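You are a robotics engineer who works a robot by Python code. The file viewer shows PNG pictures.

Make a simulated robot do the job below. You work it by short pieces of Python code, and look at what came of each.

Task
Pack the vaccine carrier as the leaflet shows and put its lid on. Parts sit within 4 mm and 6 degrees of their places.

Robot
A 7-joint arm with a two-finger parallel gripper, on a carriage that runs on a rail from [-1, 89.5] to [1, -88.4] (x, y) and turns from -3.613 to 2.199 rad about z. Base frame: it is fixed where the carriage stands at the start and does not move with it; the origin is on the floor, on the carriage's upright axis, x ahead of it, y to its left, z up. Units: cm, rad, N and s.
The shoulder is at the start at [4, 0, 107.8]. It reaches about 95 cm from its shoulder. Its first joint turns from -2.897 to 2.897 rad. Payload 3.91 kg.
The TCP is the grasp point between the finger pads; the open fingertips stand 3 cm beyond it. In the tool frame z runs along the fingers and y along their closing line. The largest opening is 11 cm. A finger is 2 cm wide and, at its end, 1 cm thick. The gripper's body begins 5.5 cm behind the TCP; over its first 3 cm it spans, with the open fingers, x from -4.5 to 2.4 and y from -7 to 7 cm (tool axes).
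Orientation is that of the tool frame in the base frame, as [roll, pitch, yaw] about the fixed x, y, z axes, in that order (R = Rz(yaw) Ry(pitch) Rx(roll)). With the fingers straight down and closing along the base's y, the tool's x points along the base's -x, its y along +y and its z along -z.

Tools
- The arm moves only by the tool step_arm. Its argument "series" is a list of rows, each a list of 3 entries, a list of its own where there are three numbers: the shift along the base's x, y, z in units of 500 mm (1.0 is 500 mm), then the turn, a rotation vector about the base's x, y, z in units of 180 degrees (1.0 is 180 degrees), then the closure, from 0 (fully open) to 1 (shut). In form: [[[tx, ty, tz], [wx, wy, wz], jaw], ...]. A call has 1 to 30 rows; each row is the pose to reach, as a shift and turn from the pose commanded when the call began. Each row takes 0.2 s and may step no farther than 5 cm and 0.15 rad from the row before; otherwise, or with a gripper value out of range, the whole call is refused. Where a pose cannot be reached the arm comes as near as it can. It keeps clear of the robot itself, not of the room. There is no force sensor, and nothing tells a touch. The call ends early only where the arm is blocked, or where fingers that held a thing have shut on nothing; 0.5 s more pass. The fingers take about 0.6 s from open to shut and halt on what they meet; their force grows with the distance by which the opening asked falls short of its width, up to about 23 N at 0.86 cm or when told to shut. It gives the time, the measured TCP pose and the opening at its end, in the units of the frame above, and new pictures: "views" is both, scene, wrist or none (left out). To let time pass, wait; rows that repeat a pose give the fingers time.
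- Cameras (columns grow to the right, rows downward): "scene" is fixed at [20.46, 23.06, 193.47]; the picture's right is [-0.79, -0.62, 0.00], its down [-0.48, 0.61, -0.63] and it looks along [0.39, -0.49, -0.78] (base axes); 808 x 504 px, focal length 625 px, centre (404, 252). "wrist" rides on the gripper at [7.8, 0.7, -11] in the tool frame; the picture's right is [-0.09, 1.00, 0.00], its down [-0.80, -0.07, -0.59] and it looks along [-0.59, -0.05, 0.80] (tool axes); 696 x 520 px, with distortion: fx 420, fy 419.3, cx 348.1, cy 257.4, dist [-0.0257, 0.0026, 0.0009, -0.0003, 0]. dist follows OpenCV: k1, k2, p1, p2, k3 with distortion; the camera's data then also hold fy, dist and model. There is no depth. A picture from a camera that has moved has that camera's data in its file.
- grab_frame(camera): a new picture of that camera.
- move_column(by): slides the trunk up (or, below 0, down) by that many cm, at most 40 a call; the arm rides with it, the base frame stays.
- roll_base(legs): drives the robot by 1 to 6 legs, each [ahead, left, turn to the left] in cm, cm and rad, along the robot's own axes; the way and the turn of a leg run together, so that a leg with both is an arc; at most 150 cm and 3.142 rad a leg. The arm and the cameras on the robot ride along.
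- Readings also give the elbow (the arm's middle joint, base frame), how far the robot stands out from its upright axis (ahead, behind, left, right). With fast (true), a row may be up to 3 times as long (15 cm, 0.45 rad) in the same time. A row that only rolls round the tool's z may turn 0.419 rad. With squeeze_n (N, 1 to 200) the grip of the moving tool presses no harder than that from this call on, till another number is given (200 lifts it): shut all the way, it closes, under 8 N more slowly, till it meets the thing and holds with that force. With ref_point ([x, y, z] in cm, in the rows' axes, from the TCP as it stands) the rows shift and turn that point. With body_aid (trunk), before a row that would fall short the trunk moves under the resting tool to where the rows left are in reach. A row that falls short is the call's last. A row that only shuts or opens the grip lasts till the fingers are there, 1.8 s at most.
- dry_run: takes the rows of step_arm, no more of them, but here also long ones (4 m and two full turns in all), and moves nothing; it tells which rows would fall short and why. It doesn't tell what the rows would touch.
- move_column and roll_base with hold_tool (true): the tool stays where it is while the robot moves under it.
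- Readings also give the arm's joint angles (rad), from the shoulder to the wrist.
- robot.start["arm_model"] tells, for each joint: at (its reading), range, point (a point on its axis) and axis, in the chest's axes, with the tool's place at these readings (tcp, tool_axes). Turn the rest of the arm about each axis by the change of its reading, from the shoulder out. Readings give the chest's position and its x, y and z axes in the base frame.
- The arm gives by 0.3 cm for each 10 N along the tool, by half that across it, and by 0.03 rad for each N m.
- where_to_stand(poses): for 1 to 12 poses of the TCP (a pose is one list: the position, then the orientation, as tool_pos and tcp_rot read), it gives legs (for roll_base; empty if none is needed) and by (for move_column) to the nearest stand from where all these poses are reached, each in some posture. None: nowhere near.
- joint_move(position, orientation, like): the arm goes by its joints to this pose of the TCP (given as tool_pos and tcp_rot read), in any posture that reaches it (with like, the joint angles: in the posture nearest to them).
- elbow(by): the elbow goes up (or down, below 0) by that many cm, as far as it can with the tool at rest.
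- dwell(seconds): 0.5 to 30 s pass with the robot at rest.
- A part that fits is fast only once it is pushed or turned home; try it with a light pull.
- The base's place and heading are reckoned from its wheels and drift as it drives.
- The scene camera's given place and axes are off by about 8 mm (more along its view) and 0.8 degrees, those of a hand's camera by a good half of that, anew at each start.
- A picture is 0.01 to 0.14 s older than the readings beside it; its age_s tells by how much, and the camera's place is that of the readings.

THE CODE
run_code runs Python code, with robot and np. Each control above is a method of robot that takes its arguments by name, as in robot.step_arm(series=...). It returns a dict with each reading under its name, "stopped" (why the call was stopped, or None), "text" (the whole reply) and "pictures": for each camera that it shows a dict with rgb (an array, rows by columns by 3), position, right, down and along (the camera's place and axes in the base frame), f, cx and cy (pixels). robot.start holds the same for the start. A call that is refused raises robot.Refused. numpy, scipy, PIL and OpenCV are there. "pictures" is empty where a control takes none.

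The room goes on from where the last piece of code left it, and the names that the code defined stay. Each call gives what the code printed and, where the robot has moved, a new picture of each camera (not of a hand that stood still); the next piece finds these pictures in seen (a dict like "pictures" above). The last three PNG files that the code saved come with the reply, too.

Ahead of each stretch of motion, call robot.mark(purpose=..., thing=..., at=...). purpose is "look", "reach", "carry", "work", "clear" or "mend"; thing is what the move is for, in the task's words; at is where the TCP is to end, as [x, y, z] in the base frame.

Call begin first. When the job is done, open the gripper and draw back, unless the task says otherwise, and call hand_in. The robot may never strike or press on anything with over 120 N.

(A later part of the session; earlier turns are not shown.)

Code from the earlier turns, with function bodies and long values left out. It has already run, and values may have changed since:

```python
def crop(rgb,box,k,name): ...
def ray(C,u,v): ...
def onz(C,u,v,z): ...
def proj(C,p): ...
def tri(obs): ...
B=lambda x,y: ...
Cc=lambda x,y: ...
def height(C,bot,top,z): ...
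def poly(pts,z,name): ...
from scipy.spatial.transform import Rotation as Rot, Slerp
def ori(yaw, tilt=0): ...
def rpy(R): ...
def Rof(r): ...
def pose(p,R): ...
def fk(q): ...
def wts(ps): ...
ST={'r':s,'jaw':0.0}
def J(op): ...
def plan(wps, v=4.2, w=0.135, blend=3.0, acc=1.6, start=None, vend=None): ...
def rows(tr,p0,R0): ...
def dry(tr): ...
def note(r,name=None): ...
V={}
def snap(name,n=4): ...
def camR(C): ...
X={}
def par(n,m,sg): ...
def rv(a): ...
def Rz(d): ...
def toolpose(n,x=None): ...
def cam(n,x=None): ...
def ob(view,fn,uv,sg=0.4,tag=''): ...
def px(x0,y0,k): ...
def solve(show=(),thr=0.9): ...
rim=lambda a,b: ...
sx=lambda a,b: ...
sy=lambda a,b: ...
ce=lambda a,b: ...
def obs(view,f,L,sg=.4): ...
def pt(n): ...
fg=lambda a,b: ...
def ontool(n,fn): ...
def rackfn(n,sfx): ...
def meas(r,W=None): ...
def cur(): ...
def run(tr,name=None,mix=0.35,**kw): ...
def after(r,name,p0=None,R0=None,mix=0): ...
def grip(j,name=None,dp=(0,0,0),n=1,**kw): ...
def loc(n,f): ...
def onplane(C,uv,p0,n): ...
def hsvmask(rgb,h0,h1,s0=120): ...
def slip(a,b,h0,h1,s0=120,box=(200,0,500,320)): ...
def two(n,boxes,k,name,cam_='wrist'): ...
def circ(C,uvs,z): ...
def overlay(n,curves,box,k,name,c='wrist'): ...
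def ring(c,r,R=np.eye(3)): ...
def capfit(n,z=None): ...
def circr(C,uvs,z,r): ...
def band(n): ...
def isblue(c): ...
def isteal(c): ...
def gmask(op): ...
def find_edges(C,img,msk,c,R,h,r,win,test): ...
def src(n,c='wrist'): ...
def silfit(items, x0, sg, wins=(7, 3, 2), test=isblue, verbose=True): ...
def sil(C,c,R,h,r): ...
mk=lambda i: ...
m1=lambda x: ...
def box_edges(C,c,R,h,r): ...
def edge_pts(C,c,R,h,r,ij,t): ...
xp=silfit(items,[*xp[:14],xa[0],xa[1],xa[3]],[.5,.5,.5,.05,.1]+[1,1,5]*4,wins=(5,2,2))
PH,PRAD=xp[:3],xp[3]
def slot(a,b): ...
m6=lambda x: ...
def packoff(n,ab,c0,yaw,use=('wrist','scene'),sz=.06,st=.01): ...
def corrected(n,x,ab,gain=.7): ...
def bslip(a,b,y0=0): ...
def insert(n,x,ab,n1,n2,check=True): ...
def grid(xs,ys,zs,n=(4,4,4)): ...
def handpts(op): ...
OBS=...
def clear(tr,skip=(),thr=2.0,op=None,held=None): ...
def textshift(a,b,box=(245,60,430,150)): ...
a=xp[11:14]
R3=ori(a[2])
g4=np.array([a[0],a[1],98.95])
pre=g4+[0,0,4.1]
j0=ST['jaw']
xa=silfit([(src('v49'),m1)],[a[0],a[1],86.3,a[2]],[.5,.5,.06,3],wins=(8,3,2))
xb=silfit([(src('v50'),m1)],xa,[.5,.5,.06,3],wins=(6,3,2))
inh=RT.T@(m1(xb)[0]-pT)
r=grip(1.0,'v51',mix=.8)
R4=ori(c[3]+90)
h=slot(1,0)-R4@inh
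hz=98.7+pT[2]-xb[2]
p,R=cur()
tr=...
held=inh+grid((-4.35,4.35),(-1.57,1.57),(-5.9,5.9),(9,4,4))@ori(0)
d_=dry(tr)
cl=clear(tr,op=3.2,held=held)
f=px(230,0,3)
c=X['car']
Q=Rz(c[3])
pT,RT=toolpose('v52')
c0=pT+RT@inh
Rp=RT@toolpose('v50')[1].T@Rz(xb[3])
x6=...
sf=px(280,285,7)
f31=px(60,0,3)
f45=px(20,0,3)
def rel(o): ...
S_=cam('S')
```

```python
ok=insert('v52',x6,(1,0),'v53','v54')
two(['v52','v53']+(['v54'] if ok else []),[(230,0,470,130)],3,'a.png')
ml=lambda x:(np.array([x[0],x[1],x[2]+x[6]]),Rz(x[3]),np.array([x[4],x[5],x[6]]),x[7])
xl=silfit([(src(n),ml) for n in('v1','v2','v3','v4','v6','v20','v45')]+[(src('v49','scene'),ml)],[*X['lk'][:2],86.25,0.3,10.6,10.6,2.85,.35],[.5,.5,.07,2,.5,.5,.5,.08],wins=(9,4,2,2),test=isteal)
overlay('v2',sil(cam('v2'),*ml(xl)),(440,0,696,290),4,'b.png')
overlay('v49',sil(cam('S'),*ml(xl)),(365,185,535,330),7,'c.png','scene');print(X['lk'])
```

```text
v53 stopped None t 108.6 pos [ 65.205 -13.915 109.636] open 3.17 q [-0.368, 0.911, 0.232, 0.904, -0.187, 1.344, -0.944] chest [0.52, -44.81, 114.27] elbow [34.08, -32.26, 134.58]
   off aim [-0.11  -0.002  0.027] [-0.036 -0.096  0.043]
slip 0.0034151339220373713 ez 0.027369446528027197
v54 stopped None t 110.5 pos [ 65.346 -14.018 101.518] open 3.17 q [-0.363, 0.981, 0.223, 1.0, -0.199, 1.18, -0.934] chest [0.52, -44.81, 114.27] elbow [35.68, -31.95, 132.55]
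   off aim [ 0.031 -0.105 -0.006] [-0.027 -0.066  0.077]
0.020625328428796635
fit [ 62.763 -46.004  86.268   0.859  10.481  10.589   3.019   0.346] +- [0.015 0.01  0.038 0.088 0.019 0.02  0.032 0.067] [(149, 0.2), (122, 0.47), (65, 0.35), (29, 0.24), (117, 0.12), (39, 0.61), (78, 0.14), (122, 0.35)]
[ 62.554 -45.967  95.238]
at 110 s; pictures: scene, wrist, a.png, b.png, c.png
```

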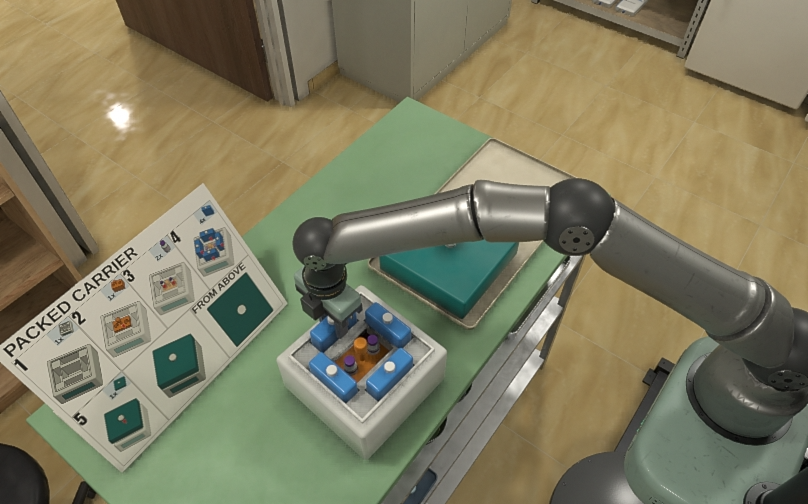

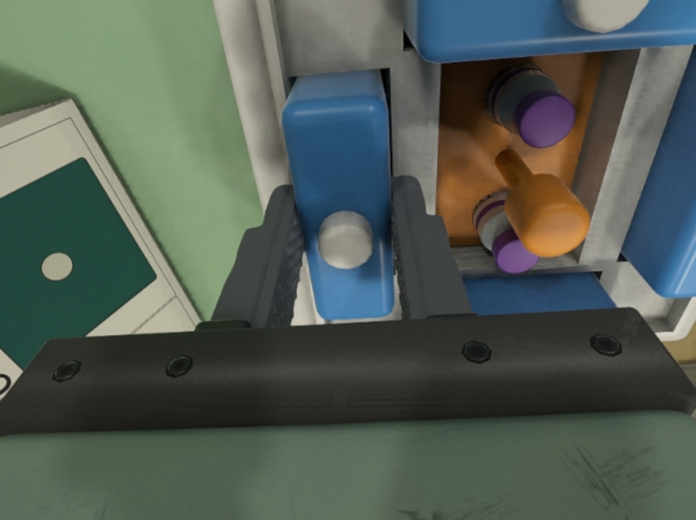

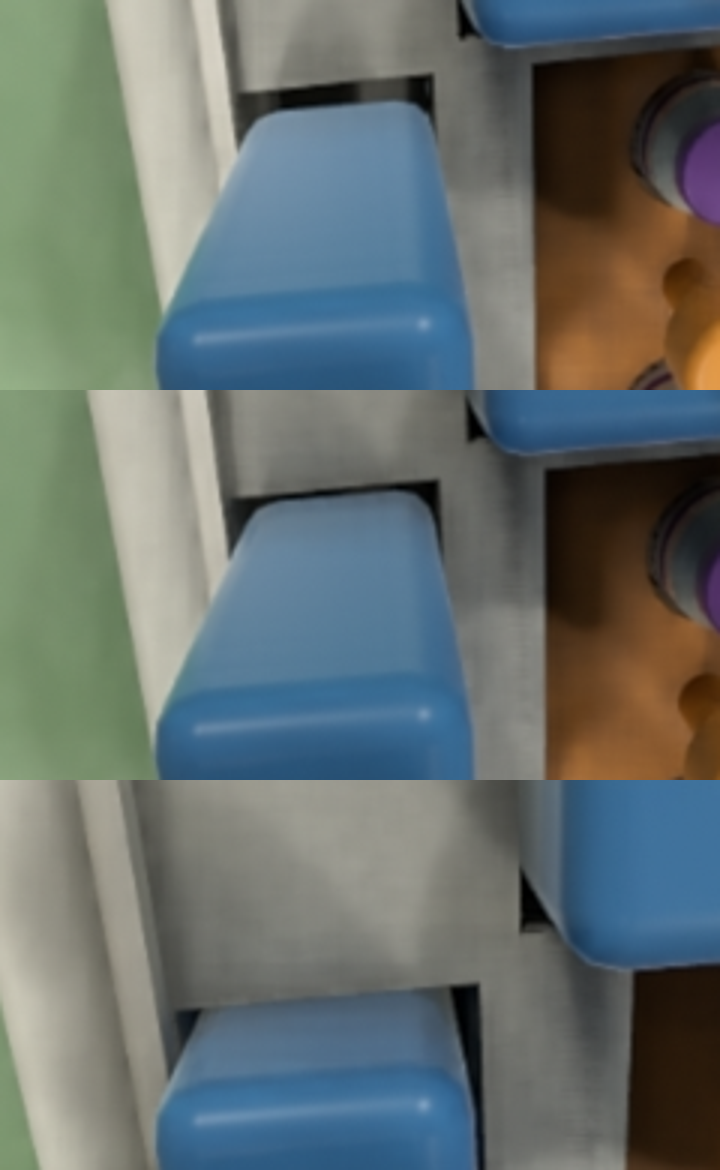

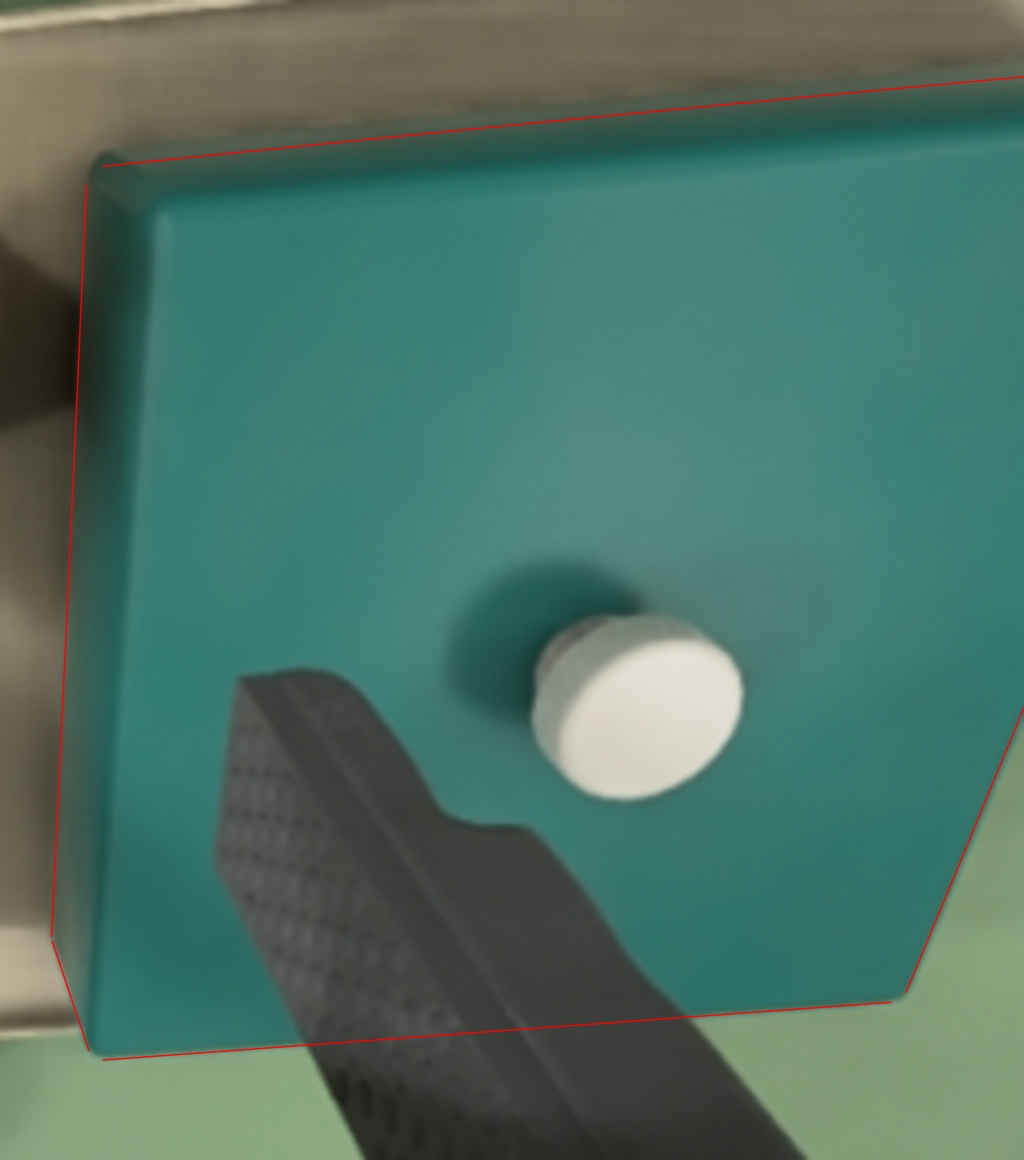

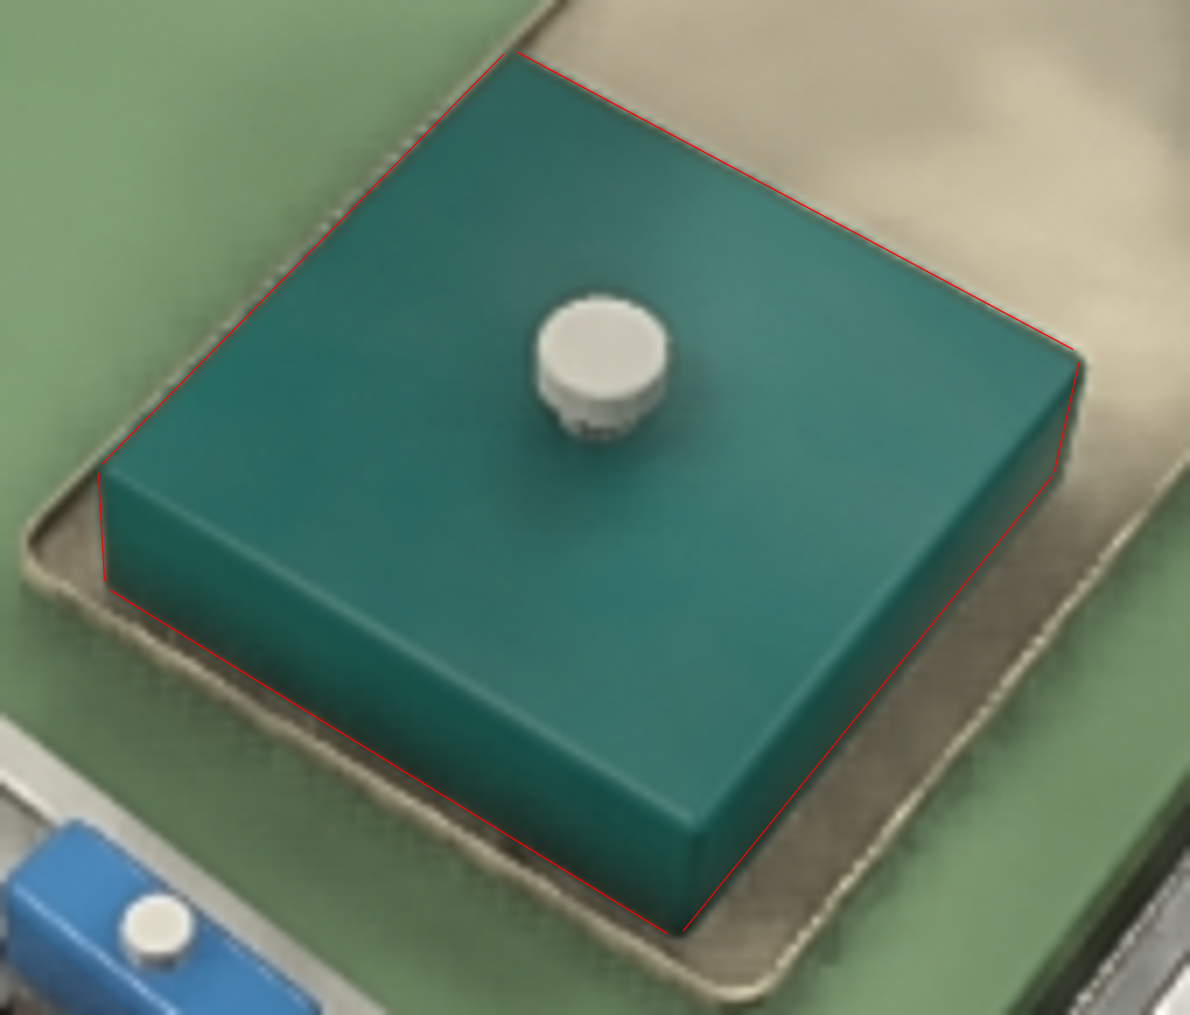

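```python
OBS['far']=([*slot(1,0)[:2],95.05],c[3]+90,[4.33,1.57,6.3])
RL=ori(90.86);gl=np.array([62.58,-45.98,95.8]);pre=gl+[0,0,4]
p,R=cur();j0=ST['jaw'];ST['jaw']=J(4.2)
tr=plan([(p+[0,0,6.5],None,None),((64,-30,106.5),ori(89),J(5.2)),(pre+[0,0,2.5],RL,J(6)),(pre,None,None)],blend=1.4);ST['jaw']=j0
d_=dry(tr);print(len(tr),clear(tr),d_);assert d_.startswith('every')
robot.mark(purpose='clear',thing='coolant pack',at=list(p+[0,0,6.5]))
grip(J(4.2),'v55',mix=.95)
robot.mark(purpose='reach',thing='lid',at=list(gl))
run(tr,'v56',mix=.7)
crop(V['v56']['wrist']['rgb'],(270,110,430,250),7,'a.png')
crop(V['v56']['scene']['rgb'],(270,275,455,465),6,'b.png')
```

```text
13 {('fing', 'carrier'): (1.96, 0), ('fing', 'knob'): (1.67, 0), ('fing', 'rim0'): (1.17, 0), ('fing', 'far'): (0.49, 0), ('fing', 'lidknob'): (1.75, 12)} every row is in reach
v55 stopped None t 111.0 pos [ 65.37  -14.007 101.558] open 4.2 q [-0.363, 0.981, 0.223, 0.998, -0.199, 1.18, -0.934] chest [0.51, -44.82, 114.28] elbow [35.68, -31.95, 132.55]
   off aim [ 0.053 -0.089  0.034] [-0.009 -0.125  0.068]
v56 stopped None t 114.1 pos [ 62.408 -46.143  99.875] open 5.77 q [0.162, 0.728, 0.202, 1.545, -0.173, 0.892, -1.484] chest [0.5, -44.82, 114.29] elbow [32.55, -48.77, 140.16]
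   off aim [-0.172 -0.163  0.075] [ 0.062  0.241 -0.158]
at 114 s; pictures: scene, wrist, a.png, b.png
```

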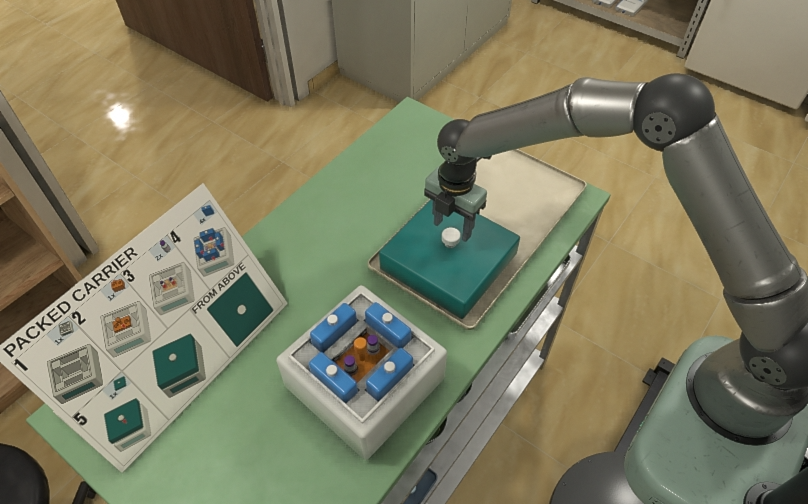

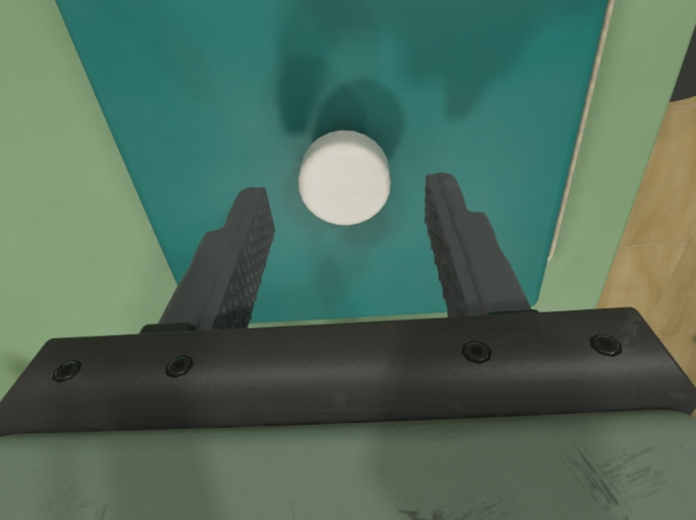

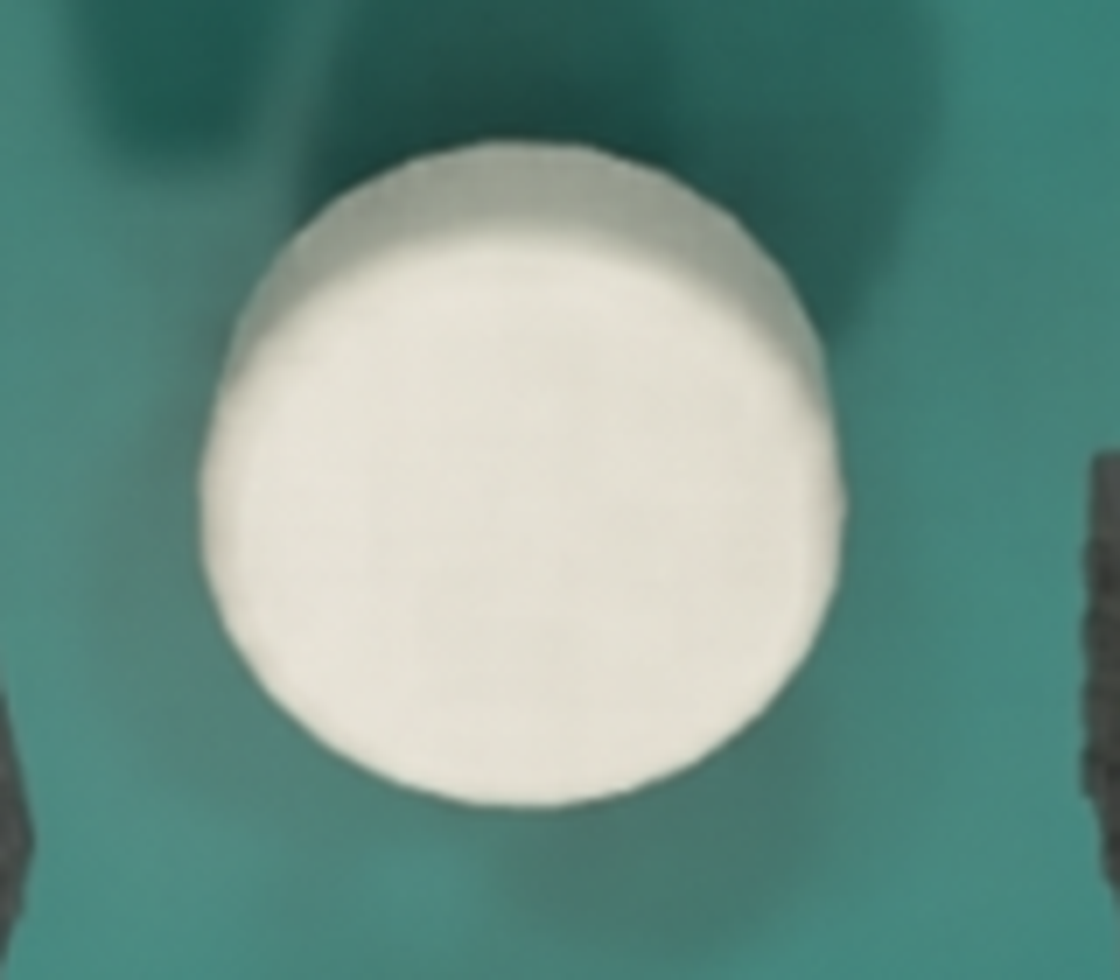

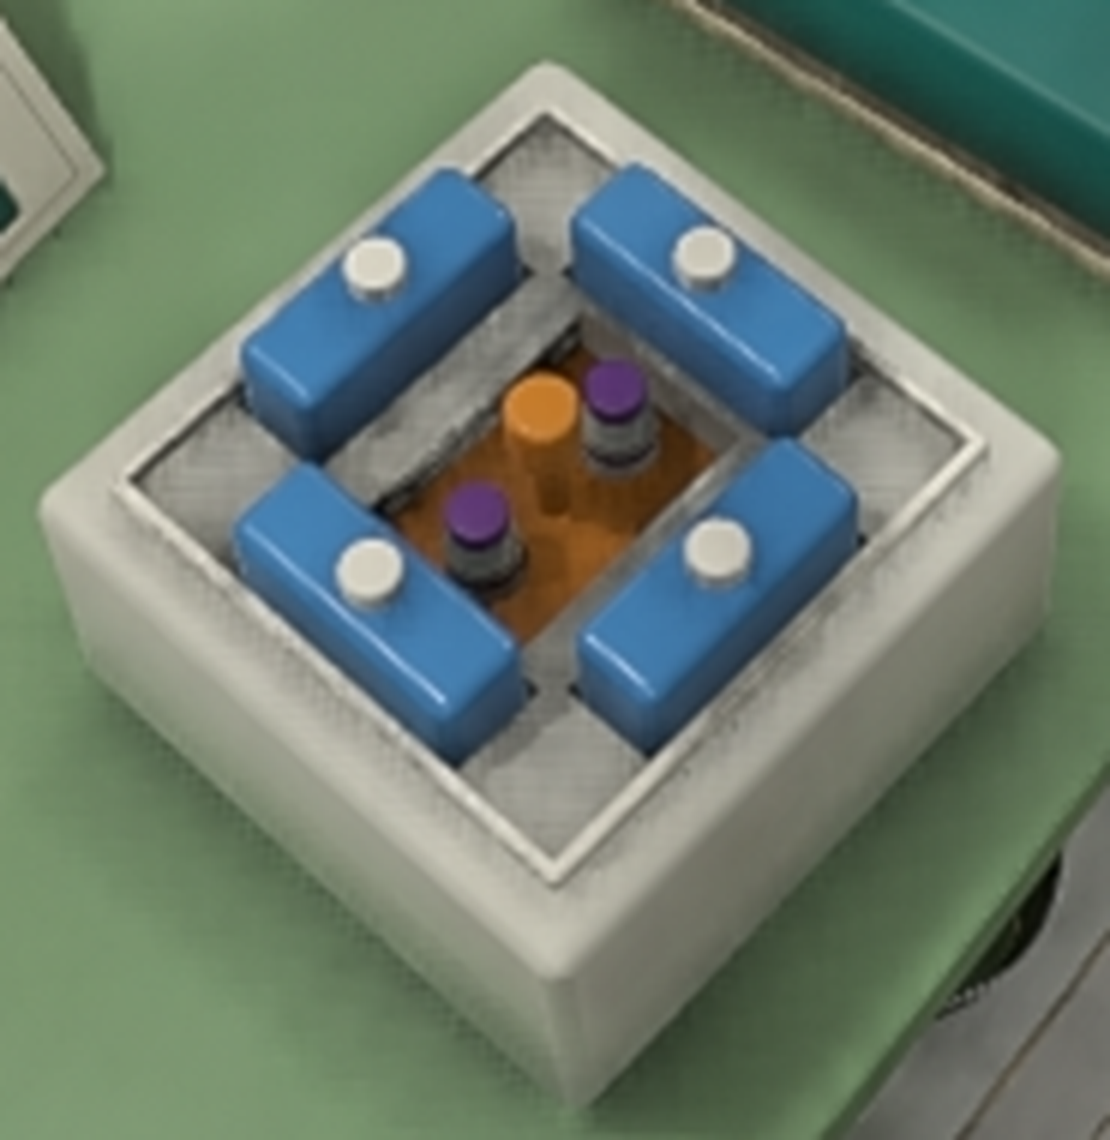

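```python
f=px(270,110,7)
kc=circ(cam('v56'),[f(199,500),f(228,635),f(325,750),f(520,809),f(700,763),f(805,660),f(846,510)],95.15);print(kc)
ml2=lambda x:(np.array([x[0],x[1],86.25+x[2]/2]),Rz(x[3]),np.array([x[4],x[4],x[2]/2]),.35)
xl=silfit([(src(n),ml2) for n in('v56','v6','v45','v28')],[62.6,-46,6,.86,10.62],[.5,.5,.3,2,.2],wins=(6,3,2),test=isteal)
gl=np.array([kc[0][0],kc[0][1],95.75]);assert np.linalg.norm(gl[:2]-xl[:2])<.4
run(plan([(gl,ori(90+xl[3]),J(5.0))],v=2,acc=1,vend=.7),'v57',mix=.8)
LH=np.array([xl[4],xl[4],xl[2]/2])
ml4=lambda x:(x[:3],Rz(x[3]),LH,.35)
x57=silfit([(src('v57'),ml4)],[xl[0],xl[1],86.25+LH[2],xl[3]],[.3,.05,.2,1],wins=(6,3,2),test=isteal);pT,RT=toolpose('v57');inh=RT.T@(x57[:3]-pT);print(inh)
crop(V['v57']['wrist']['rgb'],(250,150,450,330),5,'a.png')
```

```text
(array([ 62.54 , -45.985,   1.902]), np.float64(0.013655167908213972))
fit [ 62.512 -46.061   6.132   0.571  10.647] +- [0.008 0.013 0.023 0.096 0.011] [(85, 0.14), (118, 0.19), (79, 0.22), (62, 0.09)]
v57 stopped None t 115.4 pos [ 62.583 -46.058  95.808] open 4.96 q [0.154, 0.794, 0.192, 1.552, -0.188, 0.819, -1.471] chest [0.51, -44.82, 114.29] elbow [34.0, -48.54, 138.0]
   off aim [ 0.043 -0.073  0.058] [-0.034  0.192  0.158]
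fit [ 62.561 -46.061  89.253   0.62 ] +- [0.008 0.05  0.01  0.125] [(78, 0.11)]
[-0.001  0.001  6.556]
at 115 s; pictures: scene, wrist, a.png
```

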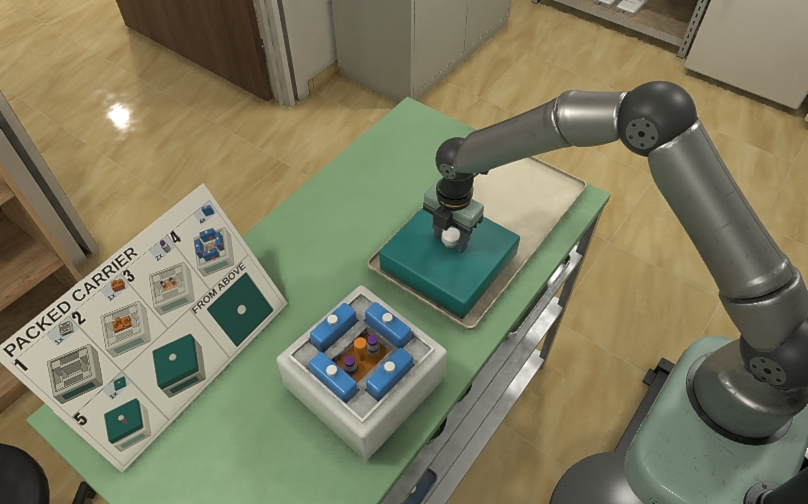

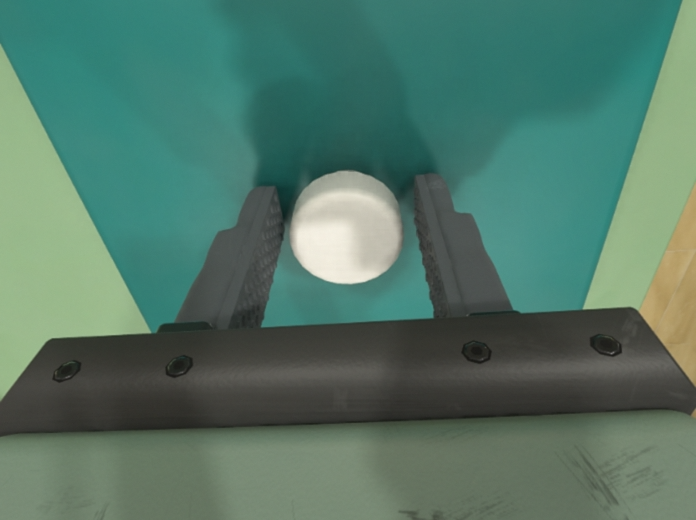

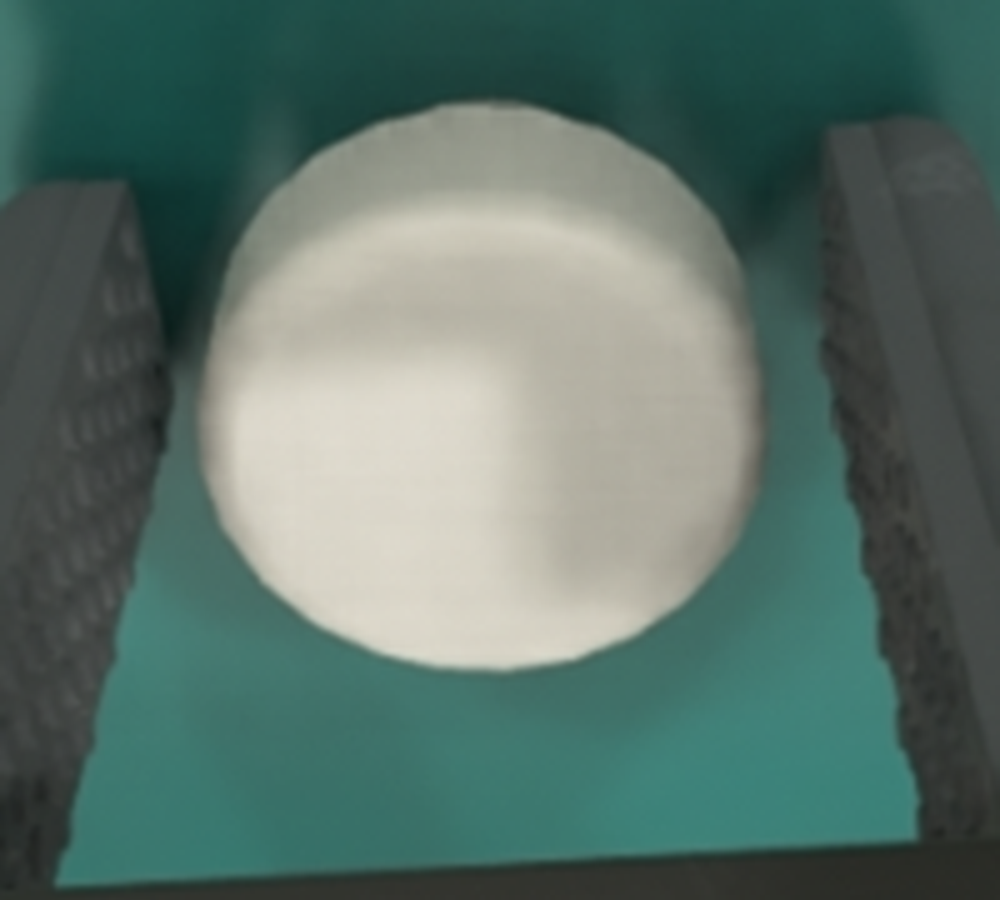

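```python
r=grip(1.0,'v58',mix=.8);assert 3.3<r['opening']<4.1
p,R=cur();RL=ori(c[3]+90);del OBS['lid'],OBS['lidknob']
tr=plan([(p+[0,0,10],None,None),((61.6,-38,113),ori(89.5),None),((c[0],c[1],113),RL,None),((c[0],c[1],110.6),None,None)],blend=1.5,vend=.7,v=3.5,acc=1.1)
held=inh+grid((-10.65,10.65),(-10.65,10.65),(-3.05,3.05),(15,15,3))
d_=dry(tr);cl=clear(tr[:-3],op=3.8,held=held);print(len(tr),d_,cl,np.array([t[0] for t in tr[-6:]]));assert d_.startswith('every') and min(v[0] for v in cl.values())>.3
robot.mark(purpose='carry',thing='lid',at=[c[0],c[1],106.9])
run(tr,'v59',mix=.8)
ml6=lambda x:(x[:3],rv([x[4],x[5],0])@Rz(x[3]),LH,.35)
def lidoff(n):
    pT,RT=toolpose(n);c0=pT+RT@inh;Rp=RT@toolpose('v57')[1].T@Rz(x57[3]);print('by hand',c0-Rp[:,2]*LH[2]-c[:3],np.degrees(Rot.from_matrix(Rp@Rz(c[3]).T).as_rotvec()))
    for use in(('wrist',),('scene',),('wrist','scene')):
        x=silfit([(src(n,u),ml6) for u in use],[*c0,c[3],0,0],[.3,.3,.06,2,.01,.01],wins=(5,2,2),test=isteal);cc,R,_,_=ml6(x)
        print(use,'foot off',cc-R[:,2]*LH[2]-c[:3],'yaw',x[3]-c[3],'tilt',np.degrees(x[4:]))
    return x
x6=lidoff('v59')
overlay('v59',sil(cam('S'),*ml6(x6))+sil(cam('S'),np.array([c[0],c[1],(c[2]+85.8)/2]),Q,[10.62,10.62,(c[2]-85.8)/2],.7),(255,230,465,465),5,'a.png','scene')
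two(['v58','v59'],[(0,0,696,340)],1,'b.png')
```

```text
v58 stopped None t 116.2 pos [ 62.577 -46.05   95.801] open 3.72 q [0.154, 0.794, 0.192, 1.552, -0.188, 0.817, -1.471] chest [0.51, -44.82, 114.29] elbow [34.0, -48.54, 138.0]
   off aim [ 0.029 -0.051  0.039] [-0.028  0.12   0.126]
18 every row is in reach {('held', 'table'): (1.1, 0), ('held', 'near'): (1.95, 14), ('held', 'right'): (1.95, 14), ('held', 'left'): (1.95, 14), ('held', 'far'): (1.95, 14)} [[ 59.407 -20.098 113.   ]
 [ 59.046 -17.151 113.   ]
 [ 58.764 -14.853 112.909]
 [ 58.606 -13.565 112.   ]
 [ 58.581 -13.355 111.008]
 [ 58.577 -13.323 110.6  ]]
v59 stopped None t 120.1 pos [ 58.559 -13.215 110.572] open 3.72 q [-0.37, 0.723, 0.274, 1.237, -0.194, 1.204, -0.848] chest [0.52, -44.81, 114.29] elbow [29.97, -33.81, 140.37]
   off aim [-0.018  0.108 -0.028] [-0.058 -0.182  0.068]
by hand [0.023 0.1   3.612] [-0.041 -0.376 -0.041]
fit [ 58.626 -13.223 104.034  -4.238  -0.002  -0.001] +- [0.052 0.299 0.016 0.143 0.003 0.01 ] [(58, 0.07)]
('wrist',) foot off [0.051 0.094 3.63 ] yaw 0.0017858533943533317 tilt [-0.099 -0.036]
fit [ 58.675 -13.323 104.014  -4.23    0.      0.002] +- [0.04  0.038 0.057 0.296 0.009 0.009] [(136, 0.09)]
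('scene',) foot off [0.093 0.001 3.61 ] yaw 0.009957258878283248 tilt [0.027 0.096]
fit [ 58.652 -13.311 104.042  -4.258  -0.001   0.006] +- [0.026 0.032 0.013 0.126 0.003 0.006] [(57, 0.05), (135, 0.11)]
('wrist', 'scene') foot off [0.057 0.008 3.638] yaw -0.017963826270006145 tilt [-0.062  0.331]
at 120 s; pictures: scene, wrist, a.png, b.png
```

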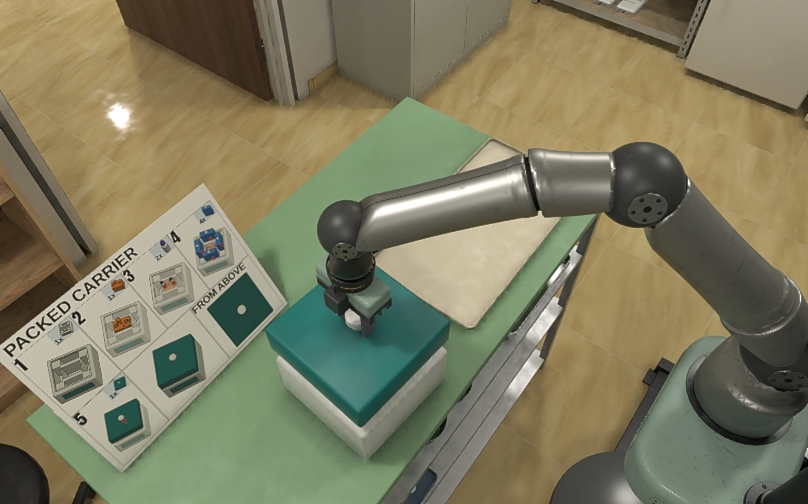

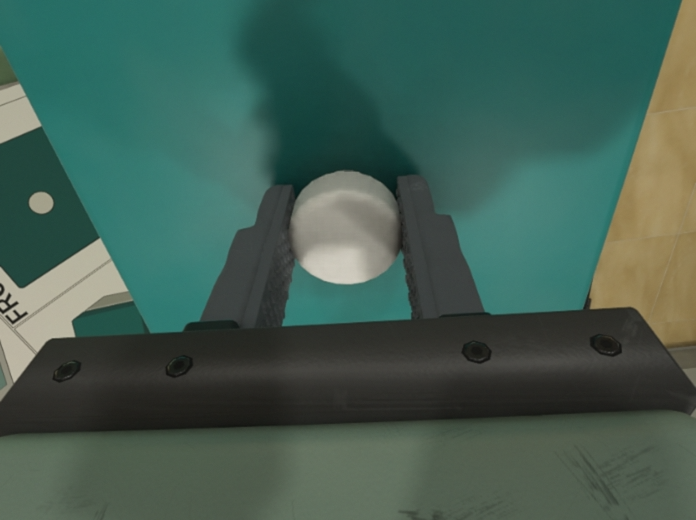

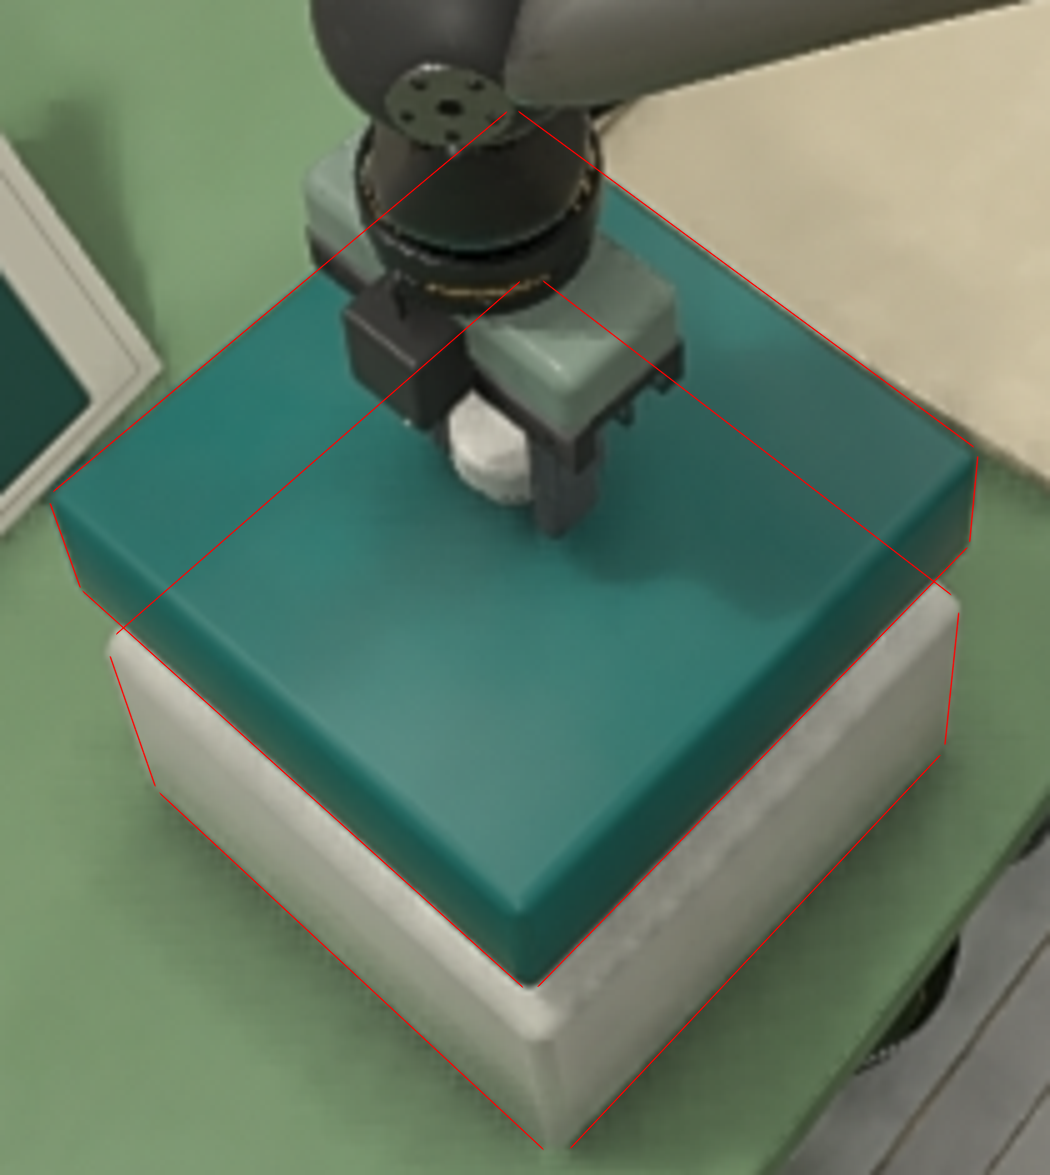

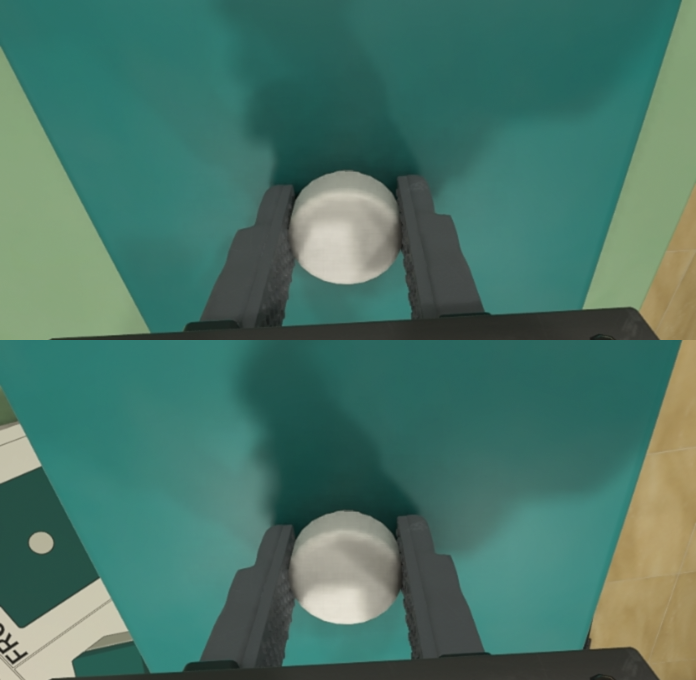

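```python
p,R=cur();zseat=p[2]-3.63
run(plan([([p[0]-.04,p[1]-.01,zseat+.3],None,None)],v=1.1,acc=.7,vend=.2),'v60',mix=.97)
x6=lidoff('v60')
overlay('v60',sil(cam('S'),*ml6(x6)),(255,230,465,465),5,'a.png','scene')
```

```text
v60 stopped None t 121.8 pos [ 58.57  -13.27  107.253] open 3.72 q [-0.37, 0.752, 0.269, 1.279, -0.202, 1.133, -0.843] chest [0.51, -44.81, 114.29] elbow [30.95, -33.34, 139.49]
   off aim [ 0.036  0.041 -0.012] [ 0.007 -0.156  0.025]
by hand [0.035 0.054 0.293] [ 0.013 -0.386 -0.071]
fit [ 58.634 -13.273 100.718  -4.217   0.001  -0.001] +- [0.052 0.299 0.015 0.129 0.003 0.01 ] [(64, 0.08)]
('wrist',) foot off [0.06  0.051 0.314] yaw 0.022896642440805692 tilt [ 0.033 -0.049]
fit [ 58.745 -13.348 100.677  -4.275   0.002   0.002] +- [0.04  0.04  0.058 0.301 0.009 0.009] [(138, 0.17)]
('scene',) foot off [ 0.163 -0.02   0.273] yaw -0.035280724558278465 tilt [0.092 0.101]
fit [ 58.687 -13.318 100.733  -4.247   0.002   0.011] +- [0.028 0.036 0.013 0.124 0.003 0.006] [(64, 0.1), (139, 0.28)]
('wrist', 'scene') foot off [0.078 0.01  0.329] yaw -0.0064840597571604874 tilt [0.103 0.603]
at 122 s; pictures: scene, wrist, a.png
```

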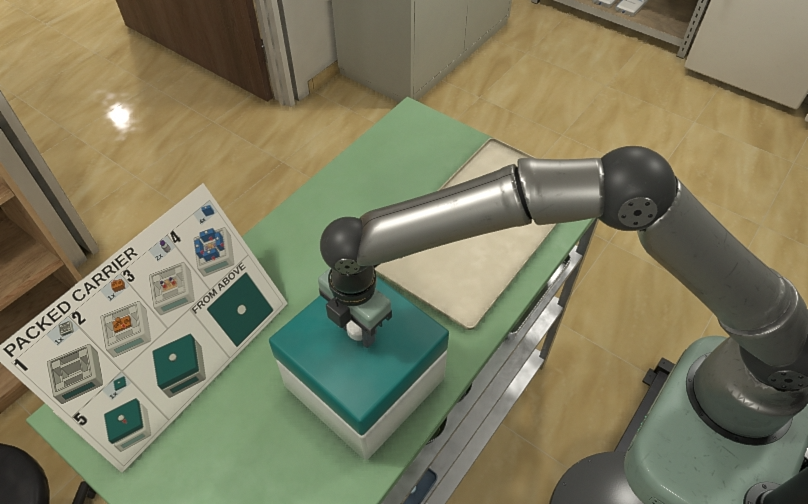

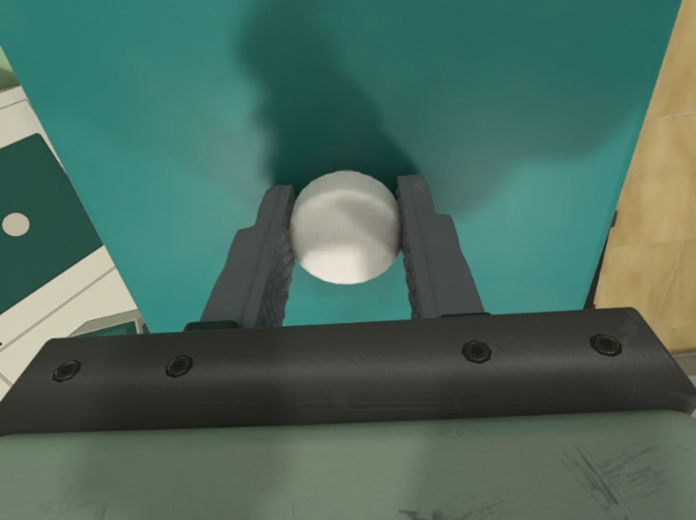

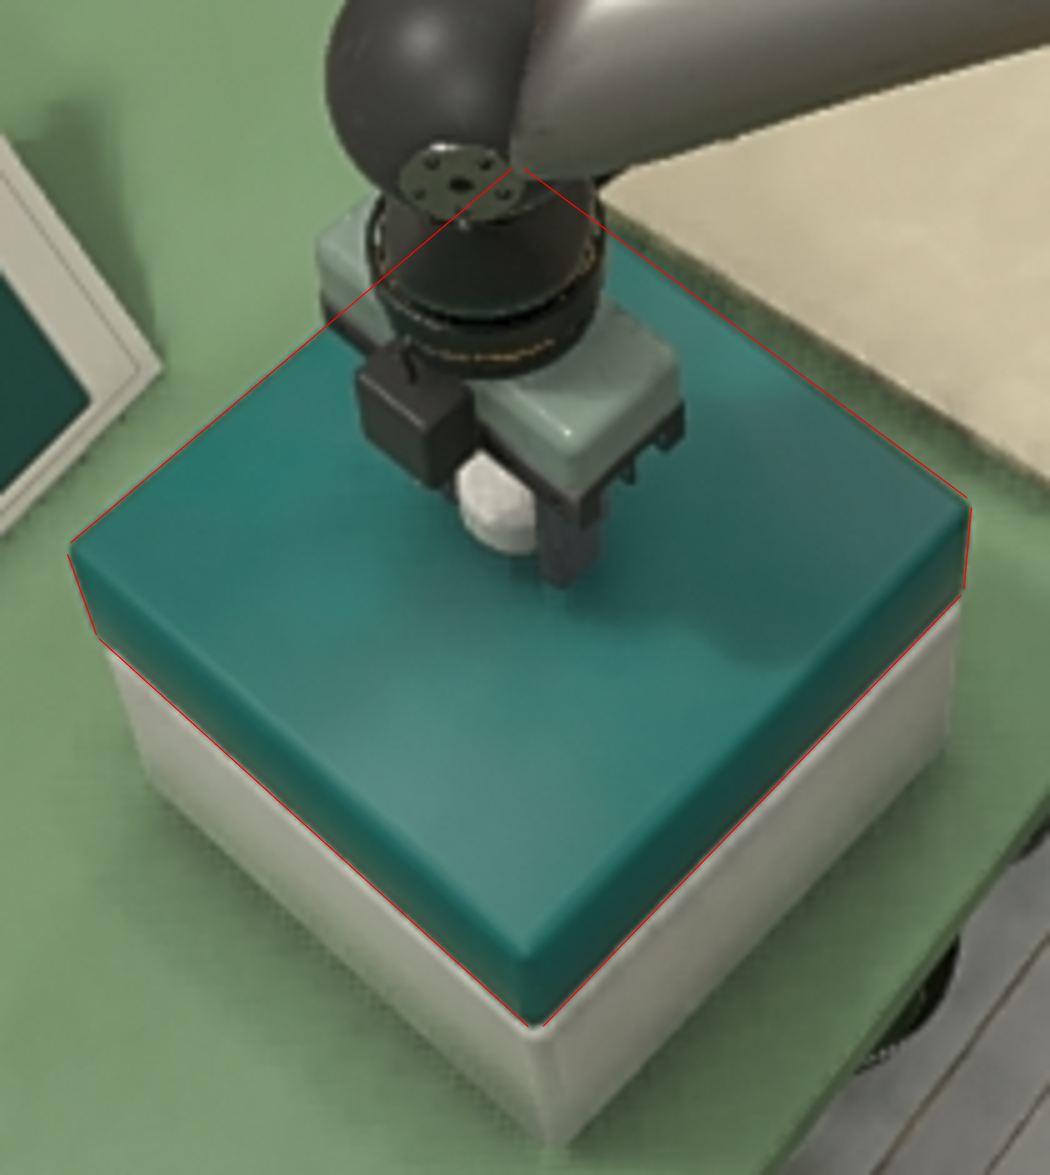

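```python
p,R=cur();zseat=p[2]-.3
robot.mark(purpose='work',thing='lid',at=[p[0]-.05,p[1],zseat])
run(plan([([p[0]-.05,p[1]-.02,zseat+.05],None,None),([p[0]-.05,p[1]-.02,zseat-.8],None,None)],v=.3,acc=.4,blend=.05),'v61',mix=1)
x6=lidoff('v61')
overlay('v61',[],(255,230,465,465),5,'a.png','scene')
two(['v60','v61'],[(0,0,696,340)],1,'b.png')
```

```text
v61 stopped None t 123.1 pos [ 58.447 -13.201 106.863] open 3.72 q [-0.368, 0.759, 0.269, 1.281, -0.201, 1.127, -0.845] chest [0.41, -44.65, 114.38] elbow [31.06, -33.4, 139.43]
   off aim [-0.038  0.129  0.699] [0.109 0.012 0.065]
by hand [-0.115  0.14  -0.096] [ 0.115 -0.224 -0.03 ]
fit [ 58.452 -13.189 100.327  -4.188  -0.     -0.001] +- [0.052 0.299 0.015 0.133 0.003 0.01 ] [(70, 0.09)]
('wrist',) foot off [-0.124  0.133 -0.077] yaw 0.05226264652508661 tilt [-0.003 -0.029]
fit [ 58.671 -13.388 100.291  -4.237   0.002   0.003] +- [0.041 0.039 0.058 0.302 0.009 0.009] [(139, 0.19)]
('scene',) foot off [ 0.085 -0.061 -0.113] yaw 0.0029790110324841024 tilt [0.093 0.171]
fit [ 58.525 -13.344 100.348  -4.234   0.002   0.016] +- [0.036 0.036 0.014 0.132 0.003 0.007] [(69, 0.12), (138, 0.56)]
('wrist', 'scene') foot off [-0.102 -0.015 -0.056] yaw 0.006376198925452492 tilt [0.113 0.934]
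at 123 s; pictures: scene, wrist, a.png, b.png
```

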